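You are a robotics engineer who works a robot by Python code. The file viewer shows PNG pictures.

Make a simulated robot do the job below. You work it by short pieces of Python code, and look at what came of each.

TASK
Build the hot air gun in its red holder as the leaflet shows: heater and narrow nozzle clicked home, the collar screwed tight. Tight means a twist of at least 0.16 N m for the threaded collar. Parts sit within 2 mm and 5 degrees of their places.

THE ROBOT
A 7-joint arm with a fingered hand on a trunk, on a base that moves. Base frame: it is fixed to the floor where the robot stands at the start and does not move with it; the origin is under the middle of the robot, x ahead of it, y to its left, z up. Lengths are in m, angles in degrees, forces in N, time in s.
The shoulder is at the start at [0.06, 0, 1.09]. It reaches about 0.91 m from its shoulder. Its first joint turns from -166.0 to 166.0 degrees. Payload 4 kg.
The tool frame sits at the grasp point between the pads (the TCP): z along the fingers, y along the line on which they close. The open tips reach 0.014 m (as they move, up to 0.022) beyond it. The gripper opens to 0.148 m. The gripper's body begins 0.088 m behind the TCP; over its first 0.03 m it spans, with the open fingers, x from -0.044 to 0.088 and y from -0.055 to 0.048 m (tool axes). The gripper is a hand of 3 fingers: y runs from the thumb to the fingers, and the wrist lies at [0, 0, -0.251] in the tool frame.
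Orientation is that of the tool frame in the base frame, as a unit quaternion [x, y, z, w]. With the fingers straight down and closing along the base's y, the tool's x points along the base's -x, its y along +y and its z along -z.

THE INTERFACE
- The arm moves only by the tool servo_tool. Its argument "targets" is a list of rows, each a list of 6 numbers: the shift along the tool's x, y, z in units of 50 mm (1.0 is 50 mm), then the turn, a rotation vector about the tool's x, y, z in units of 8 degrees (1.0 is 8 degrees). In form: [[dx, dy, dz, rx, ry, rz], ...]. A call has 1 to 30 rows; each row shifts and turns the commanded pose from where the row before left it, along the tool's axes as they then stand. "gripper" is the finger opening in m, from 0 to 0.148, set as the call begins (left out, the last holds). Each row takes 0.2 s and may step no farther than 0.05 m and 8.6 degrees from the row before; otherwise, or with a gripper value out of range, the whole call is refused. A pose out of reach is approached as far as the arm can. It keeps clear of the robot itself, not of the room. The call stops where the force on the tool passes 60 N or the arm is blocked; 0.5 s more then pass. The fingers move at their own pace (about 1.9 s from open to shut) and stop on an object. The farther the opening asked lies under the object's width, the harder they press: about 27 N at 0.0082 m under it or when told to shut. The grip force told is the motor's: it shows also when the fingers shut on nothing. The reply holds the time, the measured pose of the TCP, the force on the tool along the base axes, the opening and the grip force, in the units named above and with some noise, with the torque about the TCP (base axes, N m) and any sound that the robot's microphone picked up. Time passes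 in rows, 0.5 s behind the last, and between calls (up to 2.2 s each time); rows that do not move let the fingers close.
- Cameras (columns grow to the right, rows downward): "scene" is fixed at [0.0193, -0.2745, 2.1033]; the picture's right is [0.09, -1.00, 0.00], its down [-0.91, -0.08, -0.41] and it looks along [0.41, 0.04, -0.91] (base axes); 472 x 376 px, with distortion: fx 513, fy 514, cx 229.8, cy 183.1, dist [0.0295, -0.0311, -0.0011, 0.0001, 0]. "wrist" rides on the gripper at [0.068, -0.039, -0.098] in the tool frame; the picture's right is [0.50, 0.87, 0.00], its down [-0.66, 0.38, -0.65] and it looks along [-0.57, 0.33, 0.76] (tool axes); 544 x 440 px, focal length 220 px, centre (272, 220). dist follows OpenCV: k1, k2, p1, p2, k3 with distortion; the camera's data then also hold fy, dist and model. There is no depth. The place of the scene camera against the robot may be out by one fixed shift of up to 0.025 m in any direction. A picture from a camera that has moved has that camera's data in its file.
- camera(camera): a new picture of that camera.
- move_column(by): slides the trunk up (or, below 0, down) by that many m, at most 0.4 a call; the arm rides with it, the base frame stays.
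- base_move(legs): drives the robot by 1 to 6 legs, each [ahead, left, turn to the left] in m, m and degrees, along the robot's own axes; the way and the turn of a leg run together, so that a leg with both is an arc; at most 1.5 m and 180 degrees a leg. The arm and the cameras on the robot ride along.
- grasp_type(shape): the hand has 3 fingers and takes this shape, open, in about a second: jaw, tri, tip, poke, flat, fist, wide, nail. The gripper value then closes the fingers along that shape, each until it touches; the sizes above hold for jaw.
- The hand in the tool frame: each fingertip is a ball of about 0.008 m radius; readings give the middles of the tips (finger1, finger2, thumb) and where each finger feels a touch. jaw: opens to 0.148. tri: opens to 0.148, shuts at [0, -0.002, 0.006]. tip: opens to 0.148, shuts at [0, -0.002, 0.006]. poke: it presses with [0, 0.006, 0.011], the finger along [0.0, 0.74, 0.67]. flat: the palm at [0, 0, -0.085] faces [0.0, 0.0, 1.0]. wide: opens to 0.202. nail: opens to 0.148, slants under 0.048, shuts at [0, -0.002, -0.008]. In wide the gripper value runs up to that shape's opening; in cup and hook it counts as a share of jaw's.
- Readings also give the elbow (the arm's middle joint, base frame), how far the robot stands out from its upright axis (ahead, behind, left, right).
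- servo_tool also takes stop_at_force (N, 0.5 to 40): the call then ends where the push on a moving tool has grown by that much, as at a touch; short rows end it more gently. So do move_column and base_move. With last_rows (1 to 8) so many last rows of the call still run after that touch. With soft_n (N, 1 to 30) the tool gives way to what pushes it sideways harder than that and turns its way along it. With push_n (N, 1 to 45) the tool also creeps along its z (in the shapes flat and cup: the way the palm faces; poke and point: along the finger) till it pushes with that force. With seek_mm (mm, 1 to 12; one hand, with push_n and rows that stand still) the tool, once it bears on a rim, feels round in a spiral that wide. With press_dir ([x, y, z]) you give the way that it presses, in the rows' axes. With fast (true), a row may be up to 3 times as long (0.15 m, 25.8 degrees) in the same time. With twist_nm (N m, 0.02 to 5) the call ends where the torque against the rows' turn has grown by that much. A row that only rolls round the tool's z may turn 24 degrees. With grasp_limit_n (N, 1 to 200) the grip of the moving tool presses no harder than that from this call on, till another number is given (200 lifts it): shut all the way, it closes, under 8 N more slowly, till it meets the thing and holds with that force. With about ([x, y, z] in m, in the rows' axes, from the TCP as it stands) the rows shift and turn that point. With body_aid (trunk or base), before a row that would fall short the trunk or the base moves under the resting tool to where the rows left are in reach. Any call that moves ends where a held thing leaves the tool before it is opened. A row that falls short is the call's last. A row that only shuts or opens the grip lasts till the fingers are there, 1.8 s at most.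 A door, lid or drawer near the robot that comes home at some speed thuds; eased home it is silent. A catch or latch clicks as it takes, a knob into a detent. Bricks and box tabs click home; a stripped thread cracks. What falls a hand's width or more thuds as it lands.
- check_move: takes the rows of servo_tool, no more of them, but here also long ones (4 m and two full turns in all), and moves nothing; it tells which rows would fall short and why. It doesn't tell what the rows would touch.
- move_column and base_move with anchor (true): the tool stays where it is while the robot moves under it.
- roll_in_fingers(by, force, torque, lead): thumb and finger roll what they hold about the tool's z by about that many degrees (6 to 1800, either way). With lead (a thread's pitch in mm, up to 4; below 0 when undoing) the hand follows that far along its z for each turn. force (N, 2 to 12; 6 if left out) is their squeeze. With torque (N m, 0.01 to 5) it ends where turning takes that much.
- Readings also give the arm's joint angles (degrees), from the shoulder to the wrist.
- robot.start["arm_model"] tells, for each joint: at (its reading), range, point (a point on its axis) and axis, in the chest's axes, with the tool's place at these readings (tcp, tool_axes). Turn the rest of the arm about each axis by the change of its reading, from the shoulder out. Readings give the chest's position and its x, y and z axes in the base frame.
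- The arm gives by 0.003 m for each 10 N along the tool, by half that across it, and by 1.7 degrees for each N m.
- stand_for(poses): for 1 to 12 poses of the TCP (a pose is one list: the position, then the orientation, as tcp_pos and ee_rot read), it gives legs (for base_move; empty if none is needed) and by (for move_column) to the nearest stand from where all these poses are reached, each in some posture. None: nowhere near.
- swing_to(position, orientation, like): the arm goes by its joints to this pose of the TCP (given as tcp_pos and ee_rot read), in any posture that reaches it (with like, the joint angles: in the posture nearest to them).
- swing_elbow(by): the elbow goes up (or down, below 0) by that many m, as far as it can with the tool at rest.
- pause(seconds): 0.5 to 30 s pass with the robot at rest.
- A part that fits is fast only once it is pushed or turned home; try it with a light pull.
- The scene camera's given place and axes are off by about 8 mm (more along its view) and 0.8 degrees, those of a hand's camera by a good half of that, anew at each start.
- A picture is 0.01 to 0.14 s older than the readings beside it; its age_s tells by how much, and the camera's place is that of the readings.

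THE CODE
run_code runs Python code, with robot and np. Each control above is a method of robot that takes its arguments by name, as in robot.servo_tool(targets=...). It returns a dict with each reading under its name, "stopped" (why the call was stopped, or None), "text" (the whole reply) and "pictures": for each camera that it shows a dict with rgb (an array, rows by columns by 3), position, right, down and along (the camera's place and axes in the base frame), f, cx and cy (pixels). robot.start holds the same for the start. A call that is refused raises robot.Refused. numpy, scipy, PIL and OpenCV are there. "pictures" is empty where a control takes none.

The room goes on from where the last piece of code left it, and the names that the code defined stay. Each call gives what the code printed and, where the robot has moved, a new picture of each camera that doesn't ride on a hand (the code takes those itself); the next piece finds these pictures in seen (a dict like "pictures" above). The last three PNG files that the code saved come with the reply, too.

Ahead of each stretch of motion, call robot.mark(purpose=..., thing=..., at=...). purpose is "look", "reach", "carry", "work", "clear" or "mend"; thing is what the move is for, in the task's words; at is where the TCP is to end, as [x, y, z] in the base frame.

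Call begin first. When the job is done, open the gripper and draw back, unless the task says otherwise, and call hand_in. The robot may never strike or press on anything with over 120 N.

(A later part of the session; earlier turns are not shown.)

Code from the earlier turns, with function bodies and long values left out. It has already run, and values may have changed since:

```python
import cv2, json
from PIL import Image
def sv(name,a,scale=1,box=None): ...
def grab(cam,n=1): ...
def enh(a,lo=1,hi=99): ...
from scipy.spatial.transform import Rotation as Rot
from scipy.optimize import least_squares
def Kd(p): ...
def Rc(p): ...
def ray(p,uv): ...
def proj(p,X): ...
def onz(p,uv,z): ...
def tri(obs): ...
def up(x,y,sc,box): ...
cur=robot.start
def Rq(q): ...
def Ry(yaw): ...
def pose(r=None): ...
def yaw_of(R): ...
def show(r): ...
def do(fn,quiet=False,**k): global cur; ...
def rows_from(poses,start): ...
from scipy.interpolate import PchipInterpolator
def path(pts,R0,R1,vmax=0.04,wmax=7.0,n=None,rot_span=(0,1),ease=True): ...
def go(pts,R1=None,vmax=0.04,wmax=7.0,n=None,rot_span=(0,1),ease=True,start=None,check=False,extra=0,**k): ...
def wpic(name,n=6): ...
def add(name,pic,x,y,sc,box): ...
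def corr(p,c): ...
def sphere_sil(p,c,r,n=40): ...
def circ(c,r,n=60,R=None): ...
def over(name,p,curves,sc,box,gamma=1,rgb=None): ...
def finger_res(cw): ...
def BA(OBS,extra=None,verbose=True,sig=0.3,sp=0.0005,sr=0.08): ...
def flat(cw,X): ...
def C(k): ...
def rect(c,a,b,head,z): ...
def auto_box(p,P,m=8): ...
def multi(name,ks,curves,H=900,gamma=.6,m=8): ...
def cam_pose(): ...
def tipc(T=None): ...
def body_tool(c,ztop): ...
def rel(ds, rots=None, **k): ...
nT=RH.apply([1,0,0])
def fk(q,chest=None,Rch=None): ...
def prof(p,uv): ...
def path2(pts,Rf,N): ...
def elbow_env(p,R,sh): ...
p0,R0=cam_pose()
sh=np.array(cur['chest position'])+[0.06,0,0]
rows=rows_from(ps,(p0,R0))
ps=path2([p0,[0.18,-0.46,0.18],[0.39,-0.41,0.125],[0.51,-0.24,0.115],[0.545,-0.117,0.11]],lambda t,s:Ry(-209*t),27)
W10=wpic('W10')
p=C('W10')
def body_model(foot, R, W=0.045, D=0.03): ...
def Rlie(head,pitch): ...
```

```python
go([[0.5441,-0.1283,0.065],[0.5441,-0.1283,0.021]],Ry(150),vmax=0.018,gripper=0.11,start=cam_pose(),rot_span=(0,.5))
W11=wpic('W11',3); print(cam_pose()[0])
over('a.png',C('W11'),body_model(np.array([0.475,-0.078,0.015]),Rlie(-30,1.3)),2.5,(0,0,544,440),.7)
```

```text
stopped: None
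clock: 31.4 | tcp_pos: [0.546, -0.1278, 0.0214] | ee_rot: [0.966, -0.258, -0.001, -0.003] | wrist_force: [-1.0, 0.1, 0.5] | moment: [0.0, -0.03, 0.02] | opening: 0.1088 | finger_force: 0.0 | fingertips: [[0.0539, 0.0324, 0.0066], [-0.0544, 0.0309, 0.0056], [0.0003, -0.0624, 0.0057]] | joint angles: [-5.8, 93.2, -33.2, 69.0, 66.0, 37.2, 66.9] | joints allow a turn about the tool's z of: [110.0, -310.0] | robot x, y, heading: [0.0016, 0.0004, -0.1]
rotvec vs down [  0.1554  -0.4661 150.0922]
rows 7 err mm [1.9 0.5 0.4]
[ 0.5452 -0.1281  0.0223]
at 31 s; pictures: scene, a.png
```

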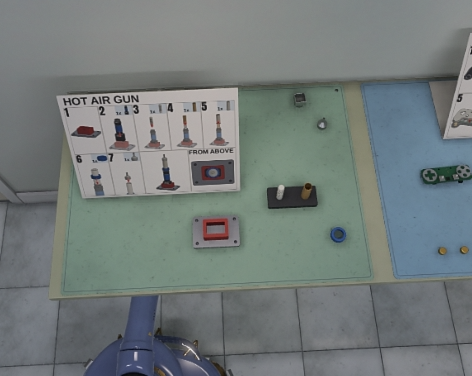

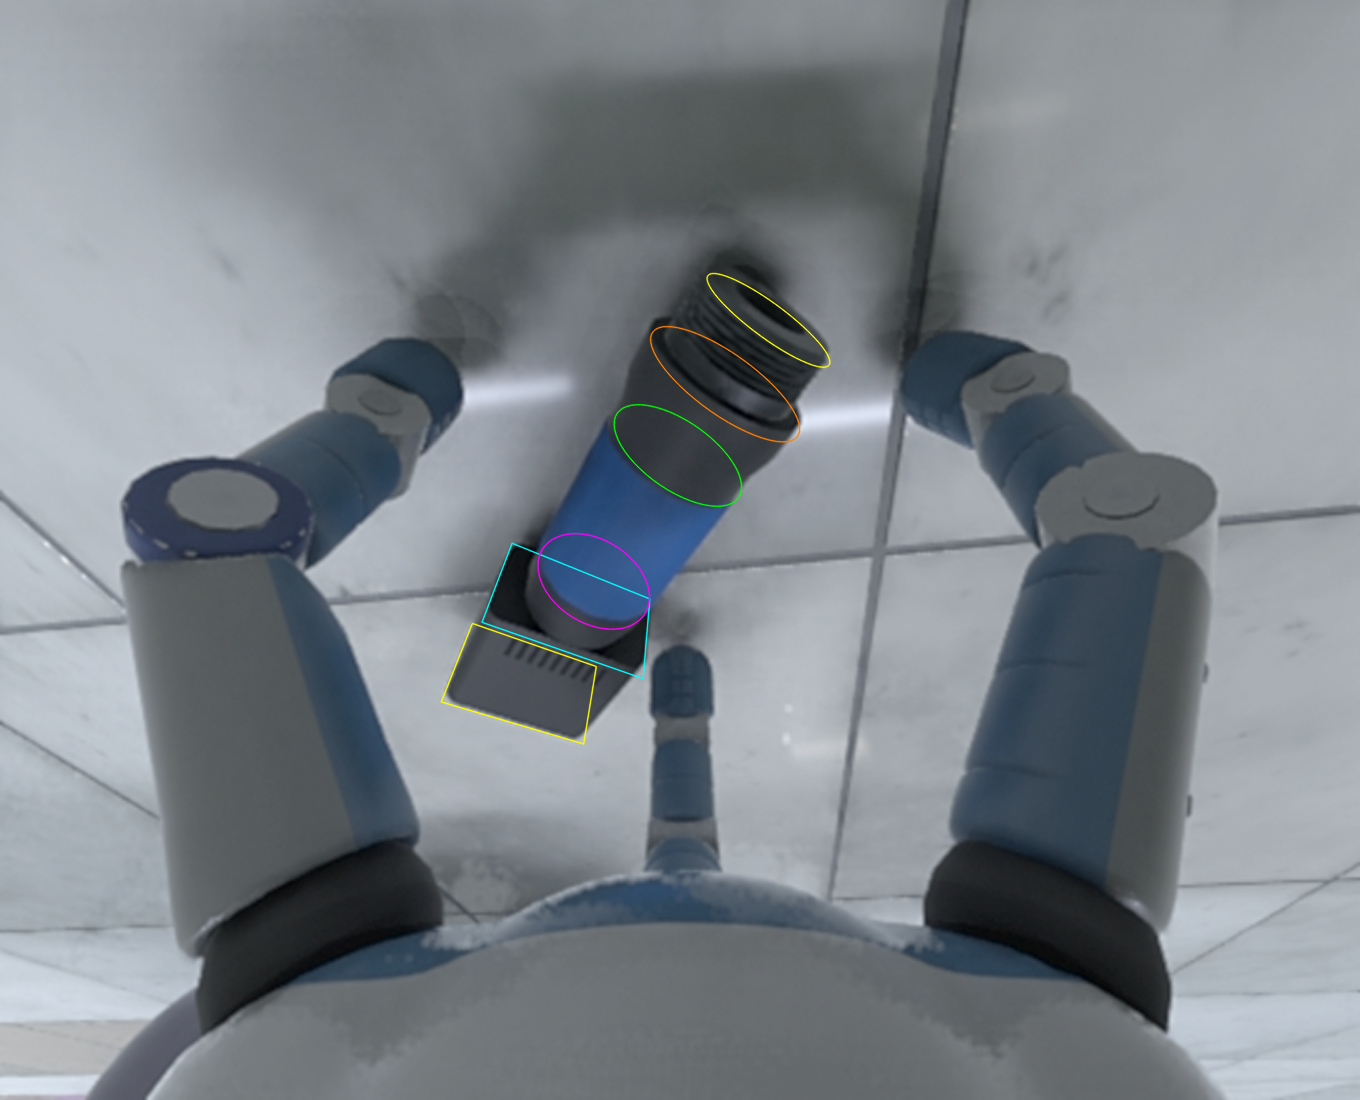

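```python
rel([[0,0,-0.0025]]*8,gripper=0.0,grasp_limit_n=14)
W12=wpic('W12',3)
over('a.png',C('W12'),body_model(np.array([0.475,-0.078,0.015]),Rlie(-30,1.3)),2.5,(0,0,544,440),.7)
```

```text
stopped: None
clock: 33.5 | tcp_pos: [0.5457, -0.1283, 0.0187] | ee_rot: [0.966, -0.258, -0.001, -0.003] | wrist_force: [-0.1, 0.1, 0.7] | mean force: [0.09, 0.16, -0.1] | moment: [-0.05, 0.0, 0.0] | opening: 0.0621 | finger_force: 0.0 | fingertips: [[0.0345, 0.0201, 0.0053], [-0.0317, 0.0198, 0.0053], [0.0002, -0.0406, 0.0057]] | joint angles: [-5.6, 93.5, -33.1, 68.6, 66.1, 37.1, 66.9] | joints allow a turn about the tool's z of: [110.0, -310.0] | robot x, y, heading: [0.0016, 0.0004, -0.1]
rotvec vs down [  0.1554  -0.4661 150.0922]
cam tcp [ 0.5454 -0.1276  0.0189] [  0.123   -0.5352 150.0431] moved mm [ 0.1415  0.4389 -3.4344]
at 34 s; pictures: scene, a.png
```

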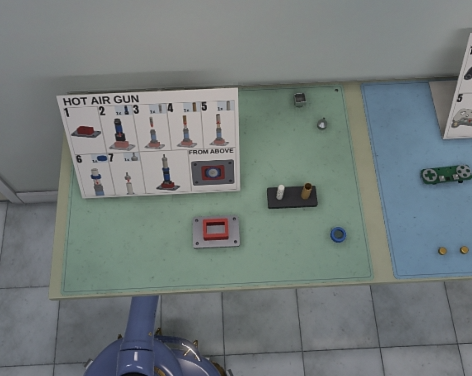

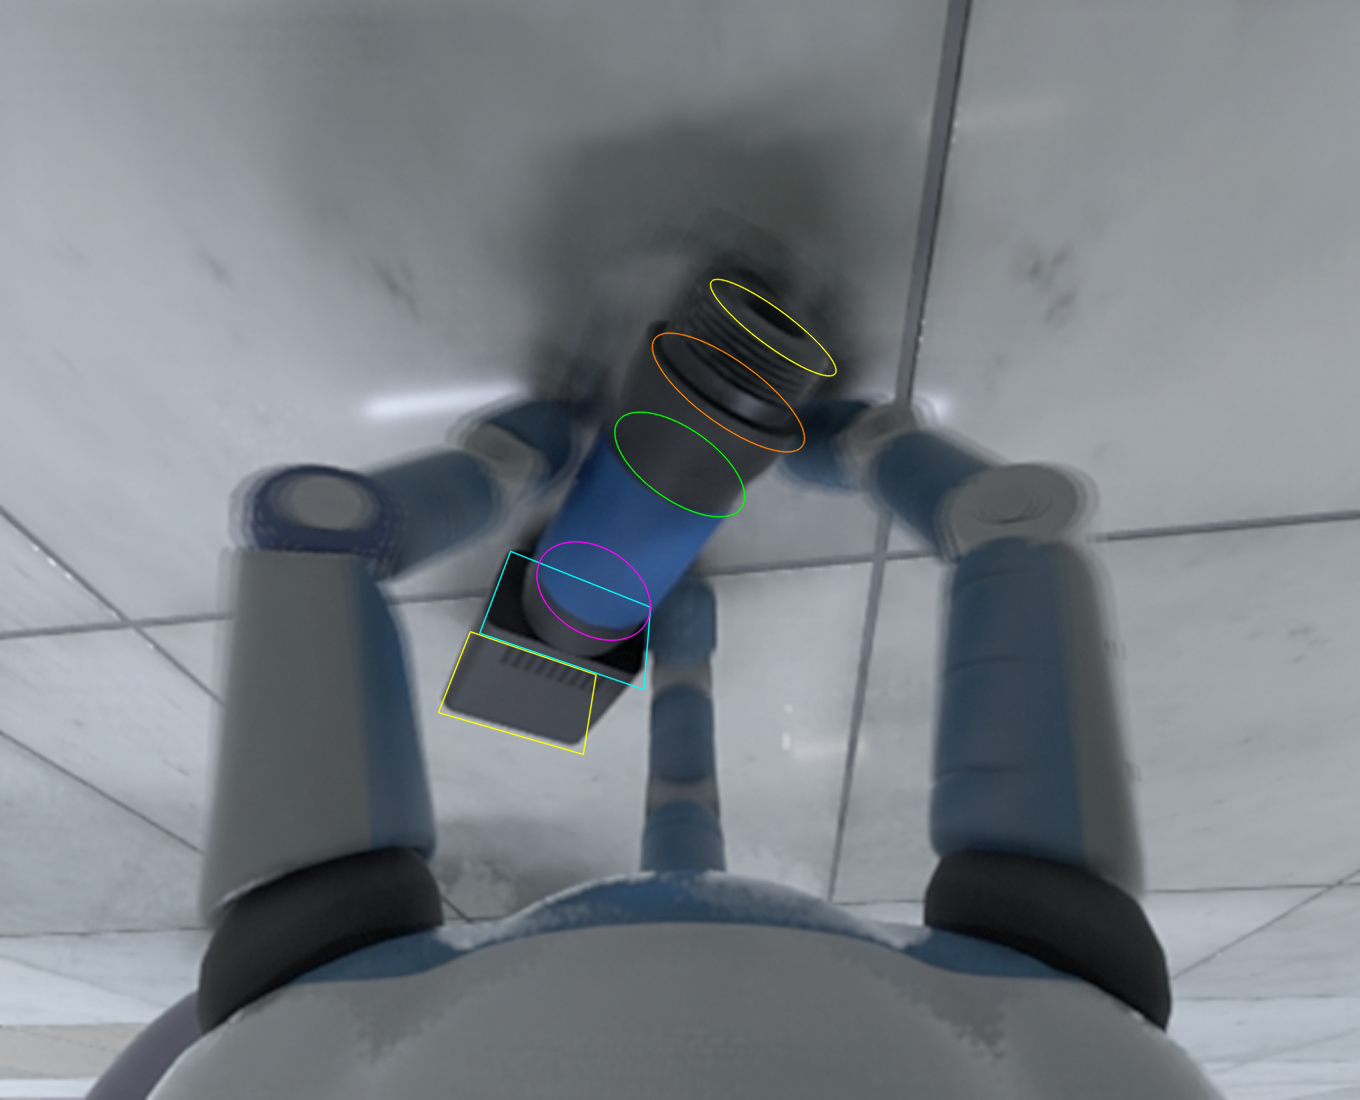

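```python
do('pause',seconds=0.5)
W12=wpic('W12',3)
over('a.png',C('W12'),body_model(np.array([0.475,-0.078,0.015]),Rlie(-30,1.3)),2.5,(0,0,544,440),.6)
```

```text
stopped: None
clock: 34.5 | tcp_pos: [0.5456, -0.1284, 0.0184] | ee_rot: [0.966, -0.258, -0.001, -0.003] | wrist_force: [-0.5, 0.3, 0.3] | mean force: [0.5, 0.14, 0.24] | moment: [0.0, -0.01, -0.03] | opening: 0.041 | finger_force: 0.0 | fingertips: [[0.0217, 0.0133, 0.0062], [-0.0228, 0.0139, 0.0063], [-0.0002, -0.0331, 0.0055]] | touch: [[0.0213, 0.0042, 0.0043], [-0.0232, 0.0057, 0.0034], [0.0006, -0.0271, 0.0039]] | joint angles: [-5.6, 93.6, -33.1, 68.6, 66.1, 37.1, 67.0] | robot x, y, heading: [0.0016, 0.0004, -0.1]
rotvec vs down [  0.1554  -0.4661 150.0922]
at 34 s; pictures: scene, a.png
```

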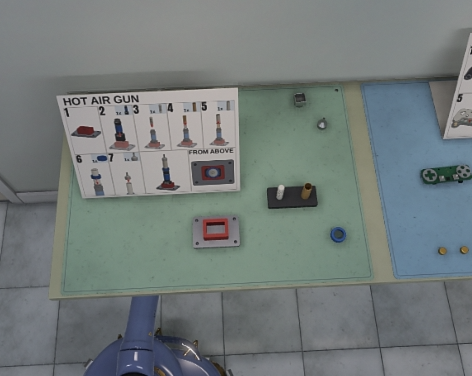

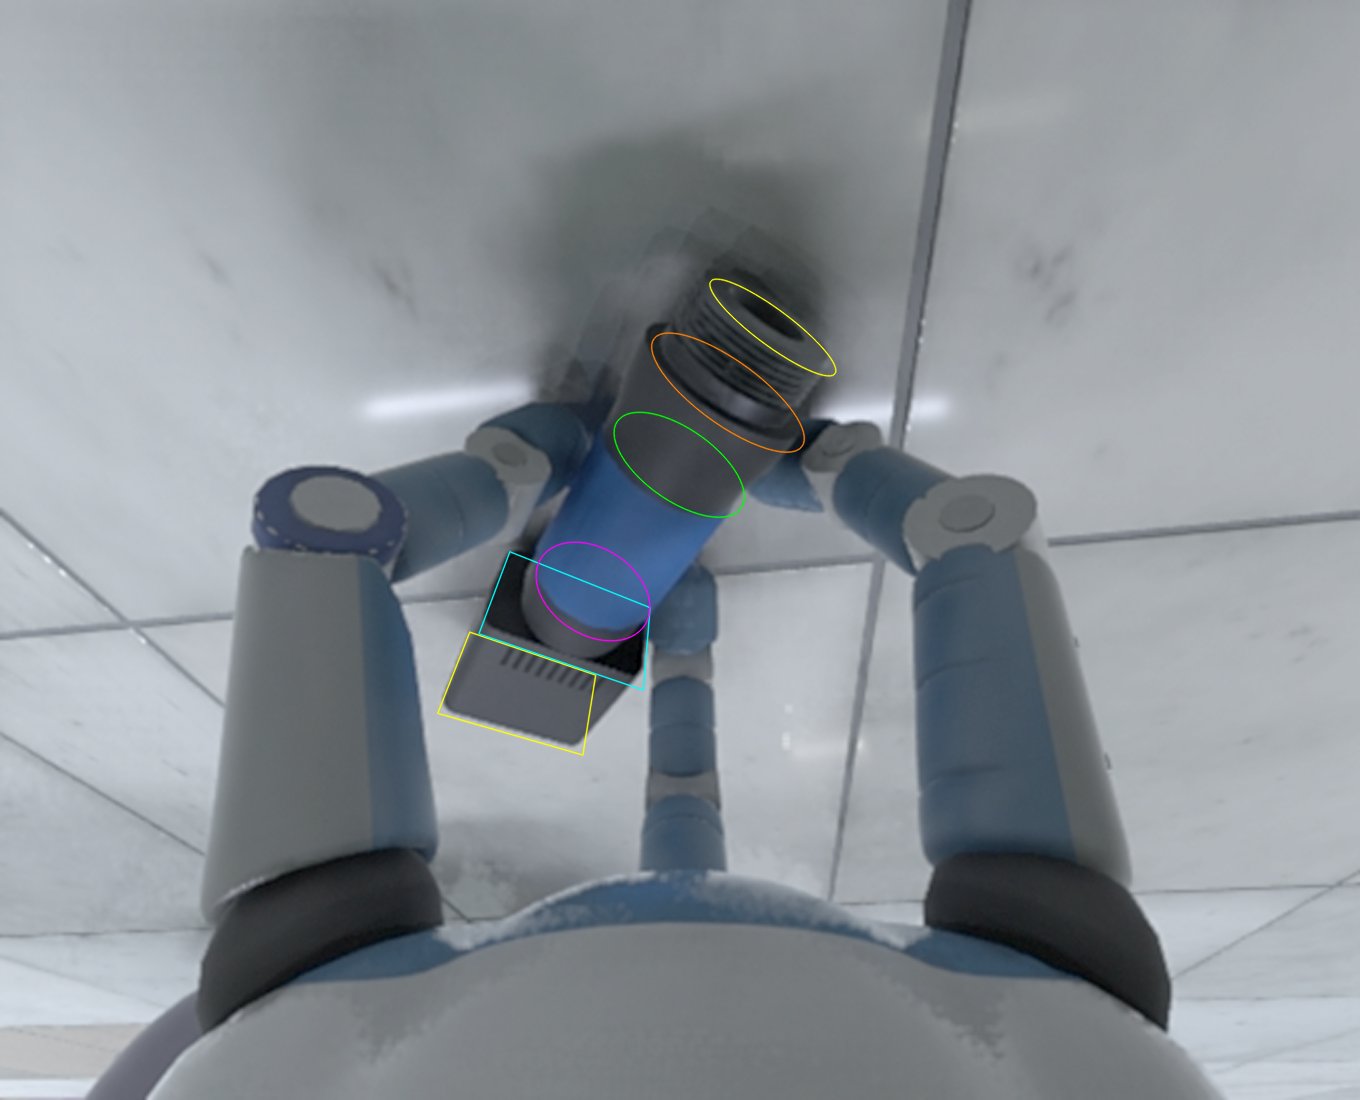

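```python
MASK=np.ones((440,544),np.uint8)
for poly in ([(210,350),(240,300),(300,280),(370,330),(345,420),(345,560),(430,840),(450,920),(540,890),(640,865),(645,700),(680,678),(718,700),(725,865),(830,890),(920,920),(940,830),(1010,560),(1010,400),(985,340),(1050,275),(1145,320),(1150,400),(1210,490),(1205,900),(1180,1030),(1235,1100),(140,1100),(190,1030),(170,930),(148,560),(150,490),(200,440)],):
    cv2.fillPoly(MASK,[(np.array(poly)/2.5).astype(np.int32)],0)
def topview(k,z,xr,yr,res,mask=True):
    p=C(k); xs=np.arange(xr[1],xr[0],-res); ys=np.arange(yr[1],yr[0],-res); G=np.stack(np.meshgrid(xs,ys,indexing='ij'),-1)
    P=np.c_[G.reshape(-1,2),np.full(G.shape[0]*G.shape[1],z)]; c=(P-p['position'])@Rc(p)
    if k[0]=='S': uv=proj(p,P)
    else: uv=c[:,:2]/np.maximum(c[:,2:],1e-3)*p['f']+[p['cx'],p['cy']]
    uv=uv.reshape(G.shape).astype(np.float32); a=cv2.remap(p['rgb'],uv[...,0],uv[...,1],cv2.INTER_CUBIC)
    if k[0]=='W' and mask: a=a*cv2.remap(MASK,uv[...,0],uv[...,1],cv2.INTER_NEAREST)[...,None]
    return a
A=[np.clip((topview(k,0.0,(-0.1,1.1),(-2.0,1.2),0.002)/255.)**.7*255,0,255).astype(np.uint8) for k in ('W8','W9')]
Image.fromarray(np.vstack(A)).save('a.png')
```

```text
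at 34 s; pictures: a.png
```

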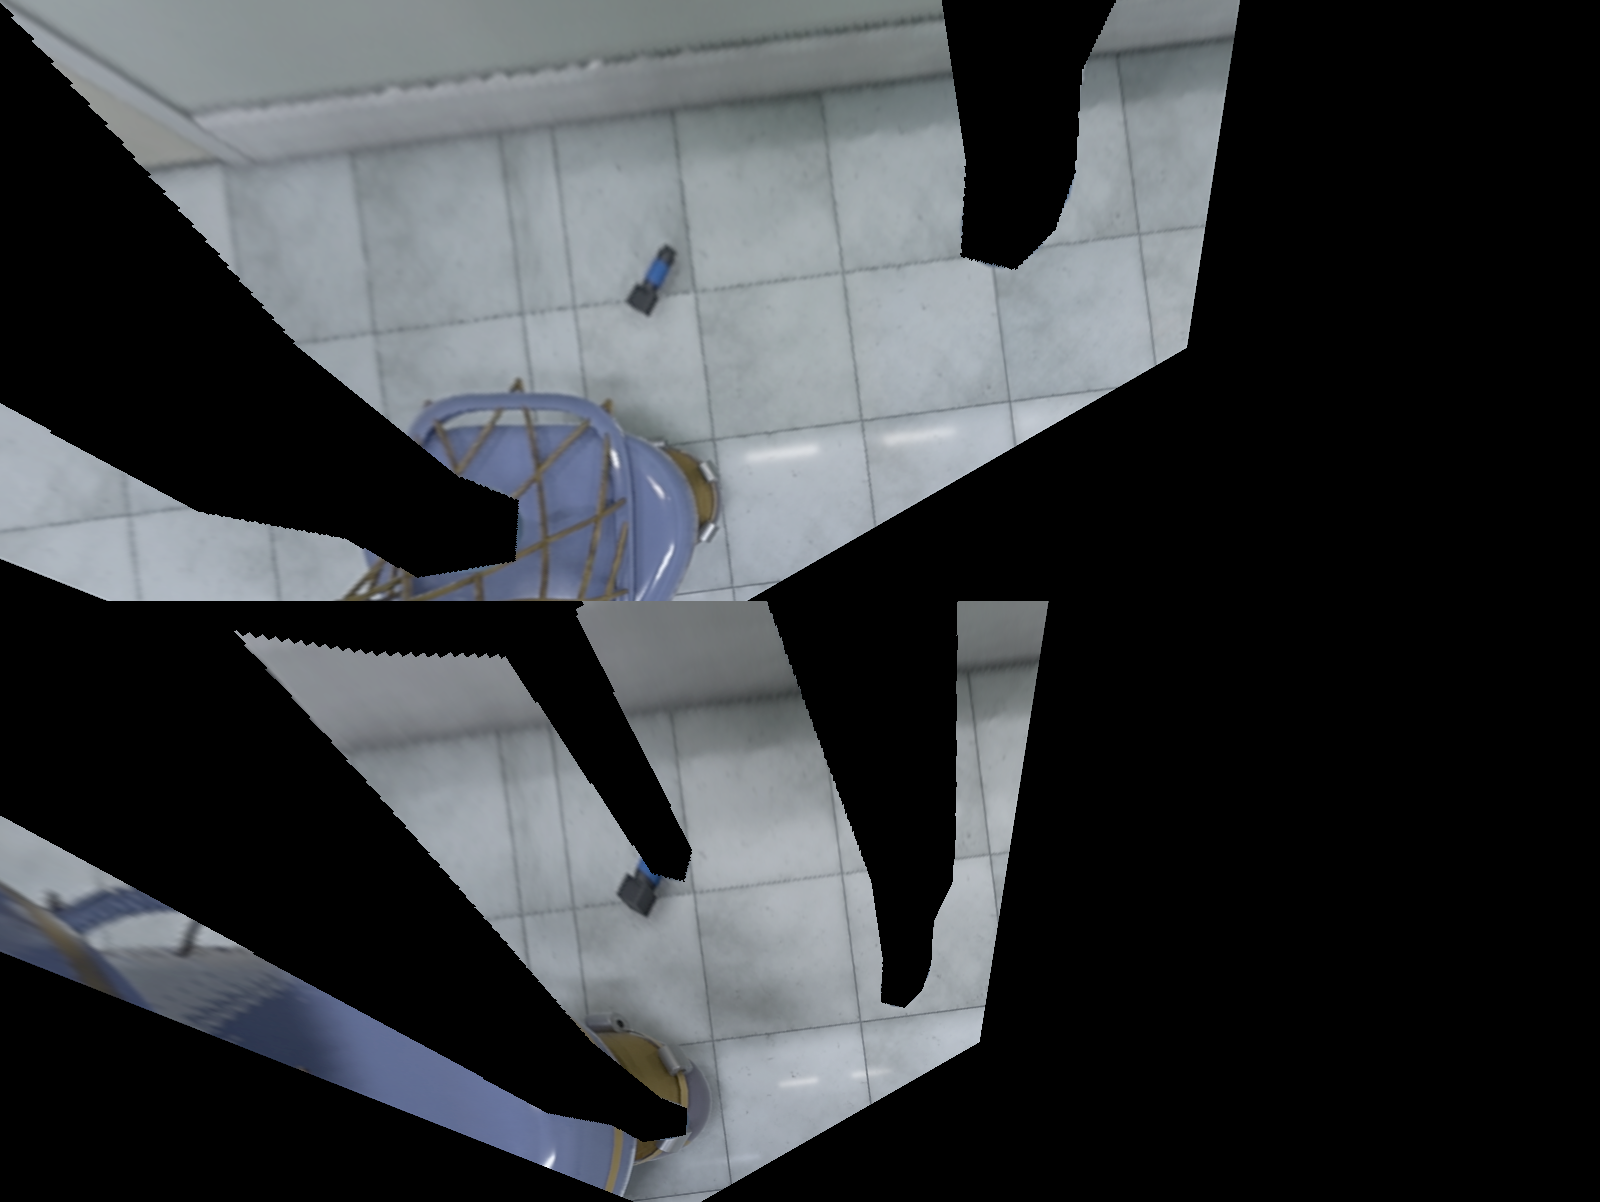

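```python
robot.mark(purpose='mend',thing='carry the hot air gun body from the floor to the red holder',at=[0.452,-0.195,0.89])
rel([[0,0,0],[0,0,0],[0,0,0.004],[0,0,0.012],[0,0,0.024],[0,-0.002,0.04],[0,-0.005,0.056],[-0.001,-0.01,0.07]])
W13=wpic('W13',3)
sv('a.png',np.clip((W13['rgb']/255.)**0.6*255,0,255).astype(np.uint8),2.5)
```

```text
stopped: None
clock: 36.5 | tcp_pos: [0.5451, -0.1374, 0.0905] | ee_rot: [0.966, -0.258, 0.0, -0.002] | wrist_force: [0.1, -0.4, -1.1] | moment: [-0.05, 0.01, 0.02] | opening: 0.0331 | finger_force: 14.2 | fingertips: [[0.0007, 0.0077, 0.0042], [-0.0134, 0.0087, 0.002], [-0.0005, -0.0345, 0.0057]] | touch: [[0.0, 0.0029, 0.003], [-0.011, 0.0038, 0.0028], [-0.0001, -0.0286, 0.0056]] | joint angles: [-7.5, 82.6, -35.1, 80.0, 65.4, 39.2, 63.0] | joints allow a turn about the tool's z of: [110.0, -310.0] | robot x, y, heading: [0.0016, 0.0004, -0.1]
rotvec vs down [ -0.      -0.3108 150.0926]
cam tcp [ 0.5438 -0.1378  0.0906] [ -0.137   -0.3522 150.0119] moved mm [ -1.4257 -10.0604  71.9801]
at 37 s; pictures: scene, a.png
```

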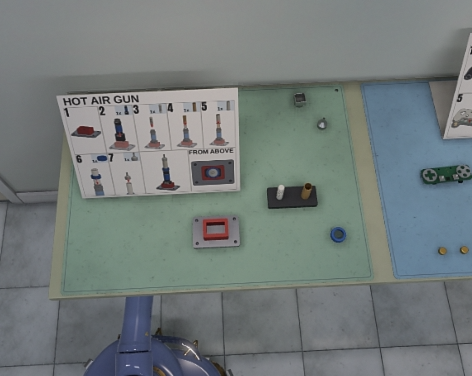

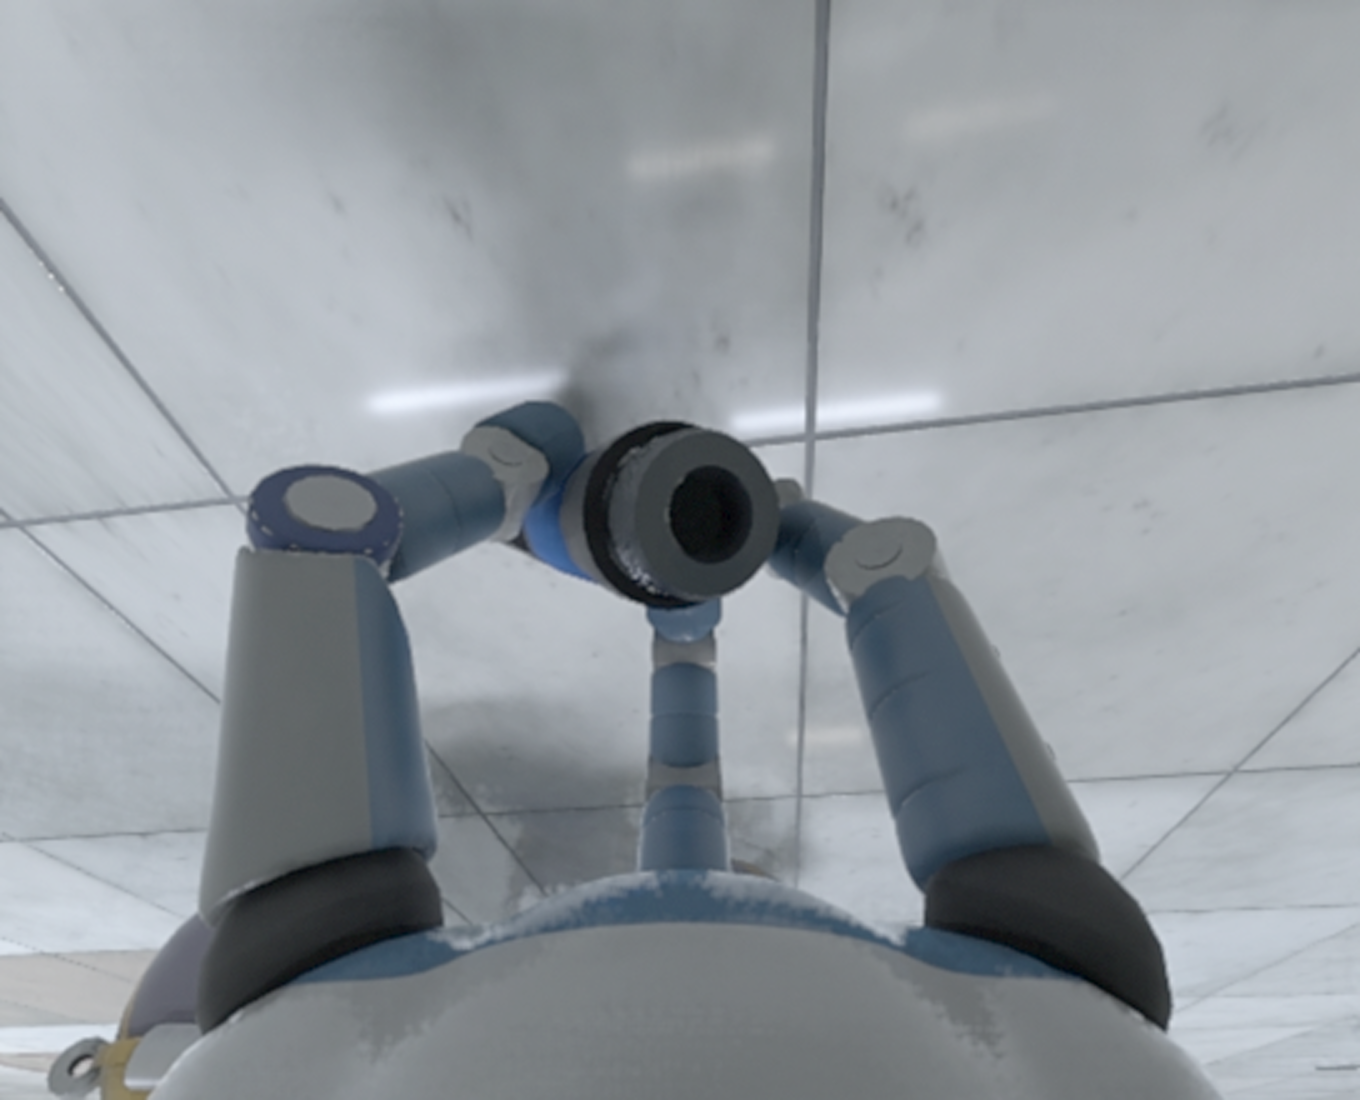

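```python
W14=wpic('W14',5)
print(np.abs(W14['rgb'].astype(int)-W13['rgb']).mean())
sv('a.png',np.clip((W14['rgb']/255.)**0.5*255,0,255).astype(np.uint8),9,(195,150,335,265))
```

```text
3.182754010695187
at 37 s; pictures: a.png
```

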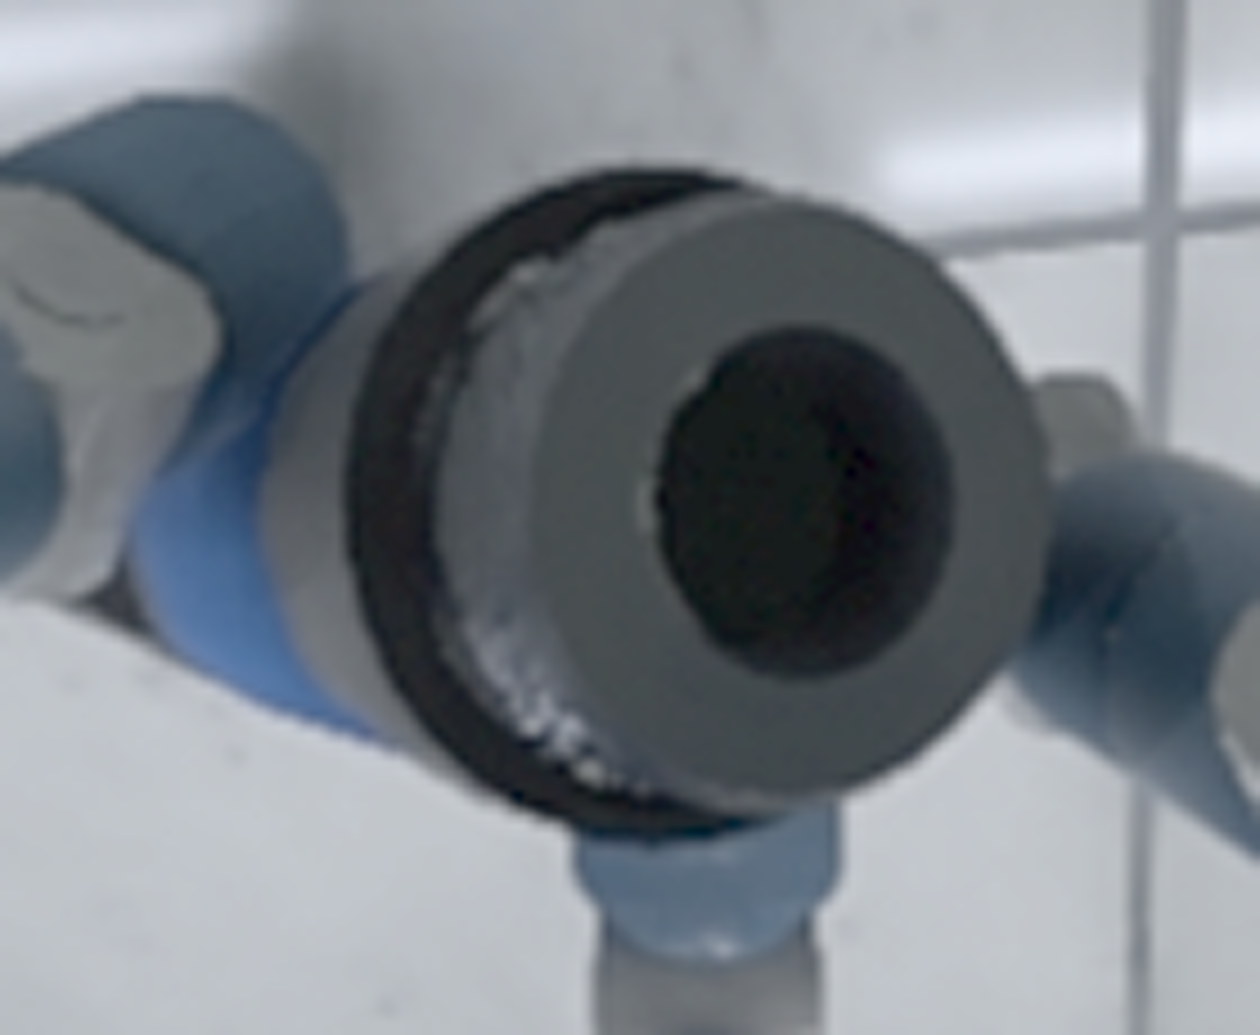

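```python
def ring_dist(p,c,ax,r,uv):
    ax=ax/np.linalg.norm(ax); a=np.cross(ax,[0.31,0.77,0.55]); a/=np.linalg.norm(a); b=np.cross(ax,a)
    t=np.linspace(0,2*np.pi,241); Q=proj(p,c+r*(np.outer(np.cos(t),a)+np.outer(np.sin(t),b))); cen=Q.mean(0)
    A=Q[:-1];D=Q[1:]-A; out=[]
    for q in uv:
        s=np.clip(((q-A)*D).sum(1)/(D*D).sum(1),0,1); F=A+s[:,None]*D; dd=np.linalg.norm(q-F,axis=1); i=dd.argmin()
        out.append(dd[i]*np.sign((q-F[i])@(F[i]-cen)))
    return np.array(out)
def ring(c,ax,r,n=60):
    ax=np.array(ax,float)/np.linalg.norm(ax); a=np.cross(ax,[0.31,0.77,0.55]); a/=np.linalg.norm(a); b=np.cross(ax,a); t=np.linspace(0,2*np.pi,n)
    return np.array(c)+r*(np.outer(np.cos(t),a)+np.outer(np.sin(t),b))
def U(l,sc,box): return np.array([up(x,y,sc,box) for x,y in l])
B=(195,150); p=C('W14')
rings=[(U([(800,326),(955,500),(805,680),(655,500),(700,380),(905,370),(915,630),(700,635)],9,B),.0076,0),
(U([(1052,500),(975,290),(985,700),(800,200),(530,510)],9,B),.0133,0),
(U([(660,167),(345,490),(650,843),(440,255),(440,750)],9,B),.0176,.016),
(U([(262,490),(300,350),(310,670)],9,B),.016,.037)]
def f(x):
    ax=np.array([x[3],x[4],1.]); ax/=np.linalg.norm(ax)
    return np.concatenate([ring_dist(p,x[:3]-ax*d,ax,r,uv) for uv,r,d in rings])
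pt,Rt=cam_pose()
s=least_squares(f,np.r_[pt+Rt.apply([0.03,-0.012,-0.035]),0.6,-0.35],x_scale=[1e-3]*3+[.02]*2); x=s.x; ax=np.array([x[3],x[4],1.]); ax/=np.linalg.norm(ax)
print(np.round(s.fun,1)); top=x[:3]; print('top',top,'axis',ax,'tilt',np.degrees(np.arccos(ax[2])),'foot',top-ax*.134)
print('tool: top',Rt.inv().apply(top-pt),'axis',Rt.inv().apply(ax),'grip',Rt.inv().apply(top-ax*.05-pt))
yb=Rt.apply([0,-1,0]); xb=np.cross(yb,ax); xb/=np.linalg.norm(xb); Rb=Rot.from_matrix(np.c_[xb,np.cross(ax,xb),ax])
over('a.png',p,[ring(top-ax*d,ax,r) for _,r,d in rings]+body_model(top-ax*.134,Rb)[:3],7,(175,140,335,275),.5)
```

```text
[ 0.9  0.1  0.7  0.3  0.4  0.6  0.8  0.9 -0.4 -0.2 -0.4  0.5  0.5 -0.2 -1.5  0.1 -0.9 -0.8  0.   0.9  0.6]
top [ 0.5686 -0.1431  0.1198] axis [ 0.5429 -0.4354  0.7181] tilt 44.10203808442016 foot [ 0.4959 -0.0847  0.0236]
tool: top [ 0.0242 -0.008  -0.0292] axis [ 0.6882  0.1023 -0.7182] grip [-0.0103 -0.0131  0.0068]
at 37 s; pictures: a.png
```

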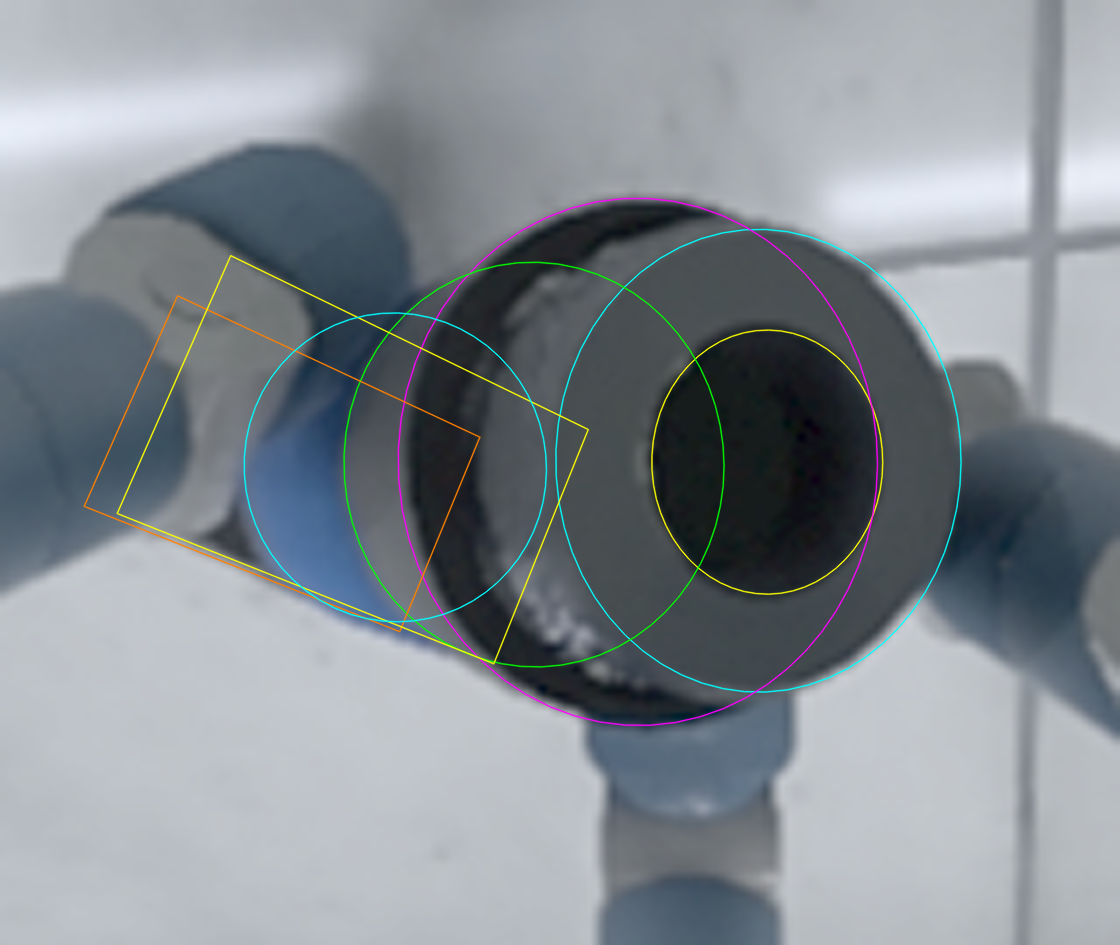

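```python
robot.mark(purpose='mend',thing='stand the hot air gun body upright on the floor to grip it anew',at=[0.555,-0.13,0.09])
G=top-ax*0.05; rv=np.cross(ax,[0,0,1.]); rv=rv/np.linalg.norm(rv)*np.arccos(ax[2])
pt,Rt=cam_pose(); ps=[]; N=9
for i in range(1,N+1):
    t=i/N; s=0.35*t+0.65*t*t*(3-2*t); Q=Rot.from_rotvec(rv*s)
    ps.append((G+Q.apply(pt-G)+[0,0,0.012*min(1,2*t)],Q*Rt))
rows=rows_from(ps,(pt,Rt)); print(robot.check_move(targets=rows)['text'])
do('servo_tool',targets=rows)
W15=wpic('W15',4); print(cam_pose()[0])
sv('a.png',np.clip((W15['rgb']/255.)**0.6*255,0,255).astype(np.uint8),2.5)
sv('b.png',np.clip((W15['rgb']/255.)**0.5*255,0,255).astype(np.uint8),9,(195,150,335,265))
```

```text
every row is in reach
fingertips at the last pose, as now bent (base frame): [[0.538, -0.142, 0.107], [0.528, -0.137, 0.099], [0.561, -0.107, 0.101]]
stopped: None
clock: 38.9 | tcp_pos: [0.5399, -0.1335, 0.1072] | ee_rot: [0.897, -0.238, 0.342, 0.148] | wrist_force: [0.7, -0.1, -1.6] | moment: [-0.04, 0.01, 0.02] | opening: 0.0338 | finger_force: 14.1 | fingertips: [[0.0018, 0.006, 0.0038], [-0.0129, 0.0058, 0.0019], [-0.0002, -0.0352, 0.006]] | touch: [[0.0011, 0.0009, 0.0035], [-0.0115, 0.0008, 0.0028], [-0.0008, -0.0317, 0.0055]] | joint angles: [-52.6, 108.6, -54.4, 108.7, 163.3, 32.8, 21.3] | joints allow a turn about the tool's z of: [150.0, -20.0] | robot x, y, heading: [0.0016, 0.0004, -0.1]
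rotvec vs down [-53.6821  23.2309 140.7978]
[ 0.5382 -0.1339  0.1072]
at 39 s; pictures: scene, a.png, b.png
```

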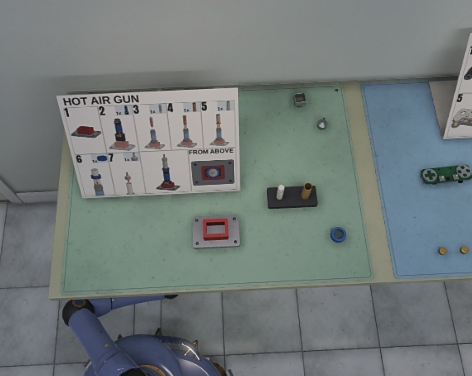

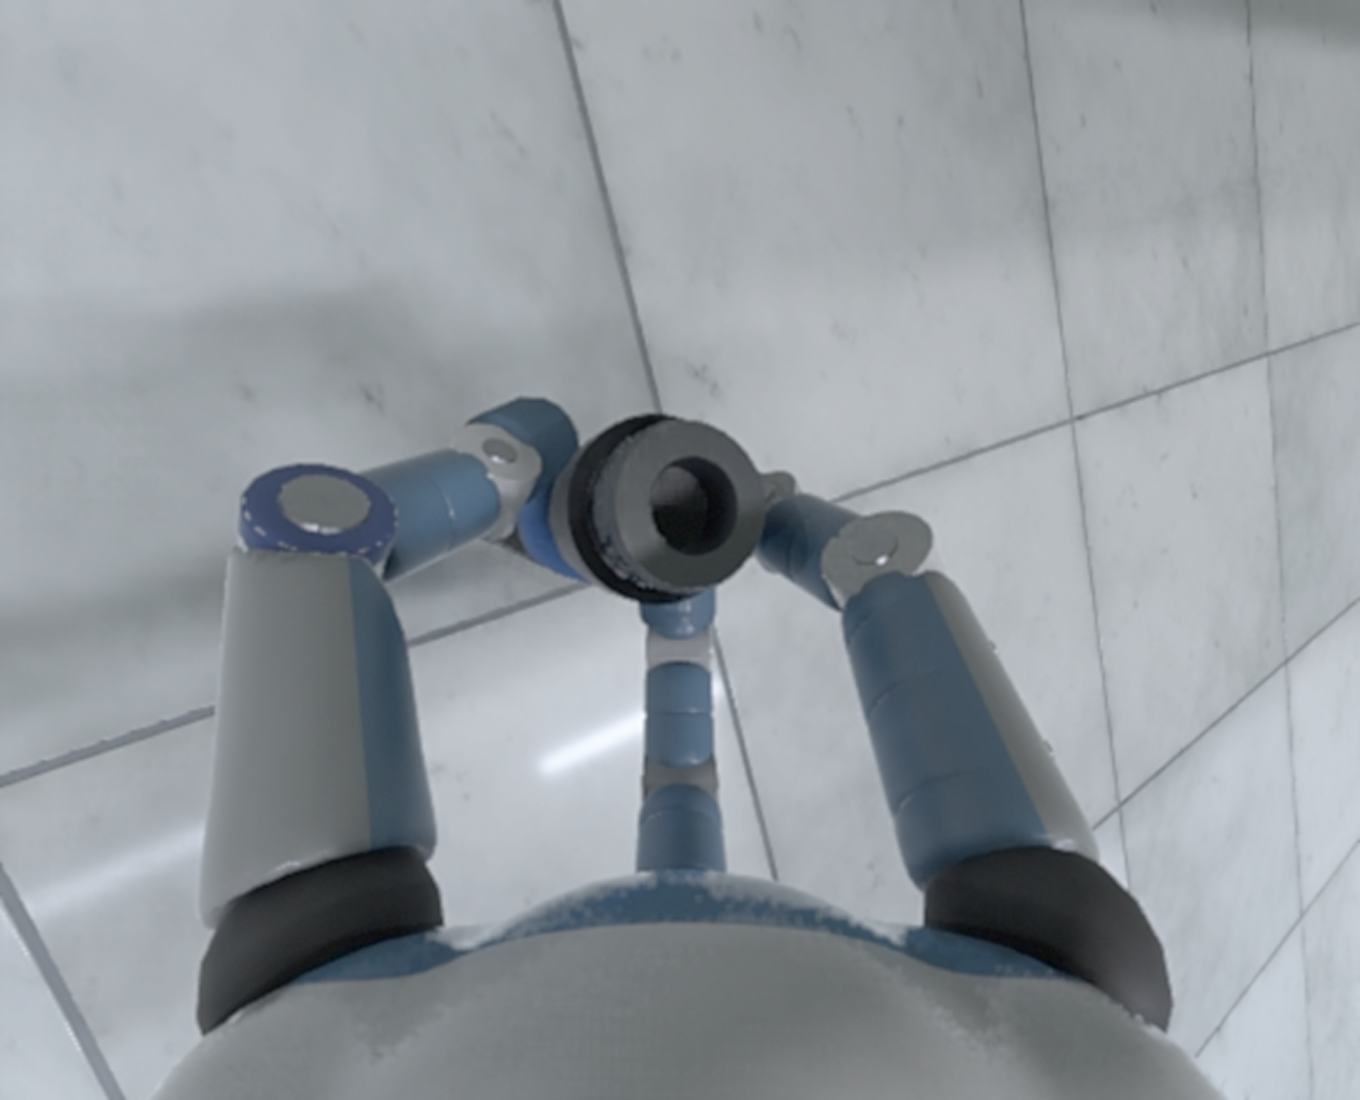

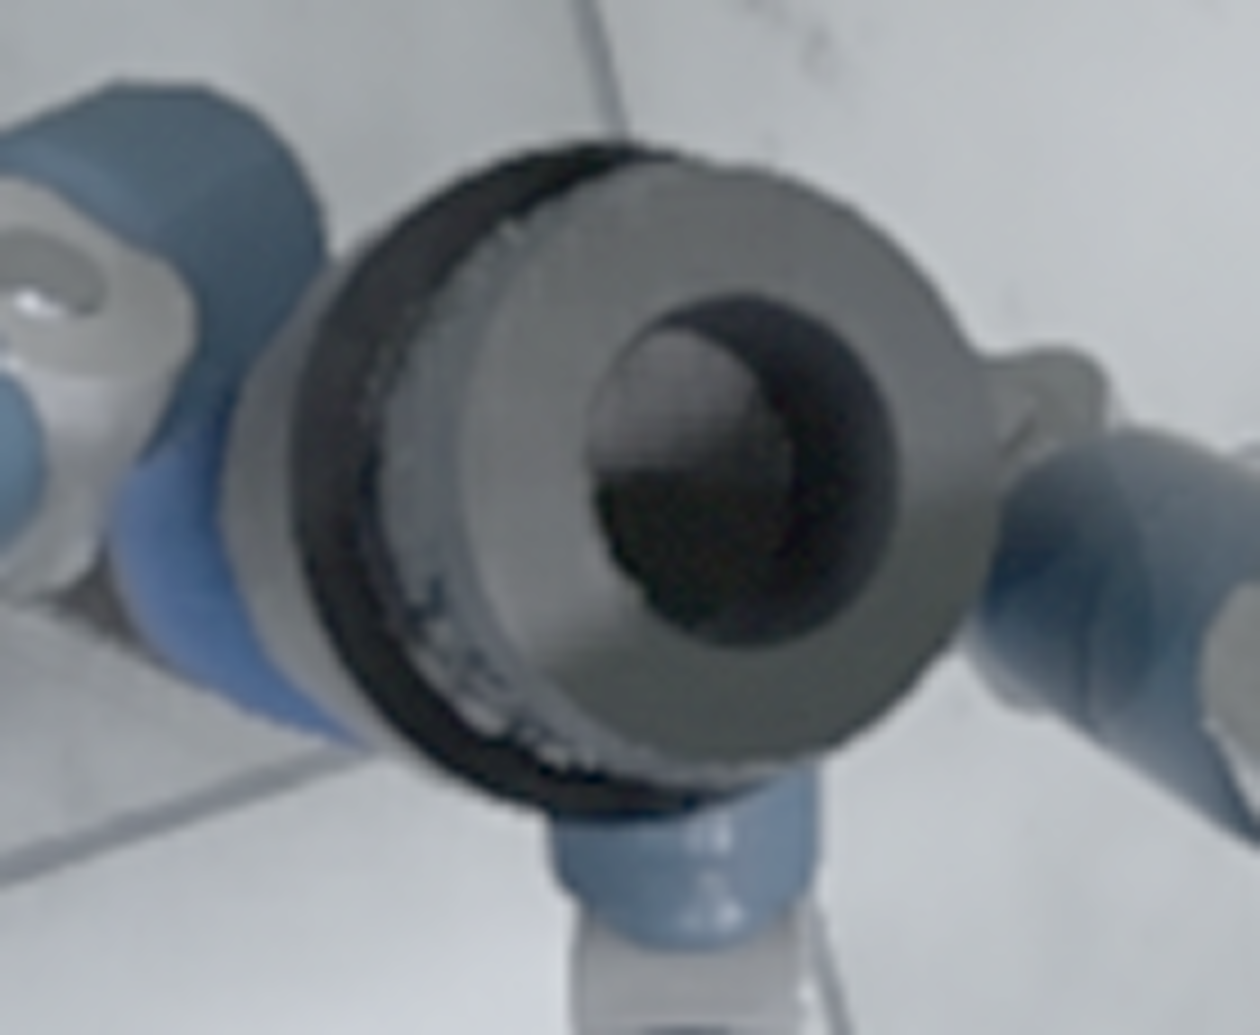

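```python
p=C('W15')
rings=[(U([(742,292),(898,470),(745,648),(587,460),(625,345),(850,340),(858,595),(640,592)],9,B),.0078,0),
(U([(1000,490),(910,255),(930,675),(750,168),(460,470)],9,B),.0133,0),
(U([(610,143),(288,470),(600,823),(385,235),(390,728)],9,B),.0174,.016),
(U([(220,490),(255,350),(272,670)],9,B),.016,.037)]
pt,Rt=cam_pose()
s=least_squares(f,np.r_[pt+Rt.apply([0.024,-0.008,-0.03]),0.,0.],x_scale=[1e-3]*3+[.02]*2); x=s.x; ax=np.array([x[3],x[4],1.]); ax/=np.linalg.norm(ax)
print(np.round(s.fun,1)); top=x[:3]; print('top',top,'axis',ax,'tilt',np.degrees(np.arccos(ax[2])),'foot',top-ax*.134)
rv=np.cross(ax,[0,0,1.]); rv=np.degrees(rv); print(rv, cur['elbow'])
assert np.linalg.norm(rv)<7
zs=[0.002,0.004,0.006,0.008,0.010,0.012,0.014,0.016,0.018,0.020,0.022]
rel([[0,0,-z] for z in zs],[rv*min(1,(i+1)/3) for i in range(len(zs))],stop_at_force=2.5)
W16=wpic('W16',3)
sv('b.png',np.clip((W16['rgb']/255.)**0.5*255,0,255).astype(np.uint8),9,(195,150,335,265))
```

```text
[ 0.1 -0.3  0.5  0.1  0.4  0.2  0.3 -0.3  0.  -0.5  0.   0.2  0.6  0.7 -1.   0.3 -0.7 -0.7 -0.2  0.6  0.8]
top [ 0.5442 -0.1202  0.1431] axis [0.0367 0.002  0.9993] tilt 2.105315107502921 foot [ 0.5393 -0.1205  0.0092]
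[ 0.1128 -2.1018  0.    ] [0.2713, 0.2295, 0.4428]
stopped: None
clock: 41.2 | tcp_pos: [0.5386, -0.1336, 0.1014] | ee_rot: [0.891, -0.24, 0.357, 0.144] | wrist_force: [1.1, 0.6, -1.4] | moment: [-0.05, 0.01, -0.01] | opening: 0.0341 | finger_force: 14.0 | fingertips: [[0.0018, 0.006, 0.0038], [-0.0141, 0.0058, 0.001], [0.0001, -0.036, 0.0058]] | touch: [[0.001, 0.0014, 0.003], [-0.0122, 0.0007, 0.0031], [-0.0011, -0.0312, 0.005]] | joint angles: [-56.7, 114.9, -56.4, 108.2, 164.2, 34.2, 29.2] | joints allow a turn about the tool's z of: [140.0, 0.0] | robot x, y, heading: [0.0016, 0.0004, -0.1]
rotvec vs down [-55.9894  22.5839 139.7382]
cam tcp [ 0.5389 -0.1357  0.1027] [-56.1697  22.6281 139.7246] moved mm [ 0.7413 -1.7682 -4.5971]
at 41 s; pictures: scene, b.png
```

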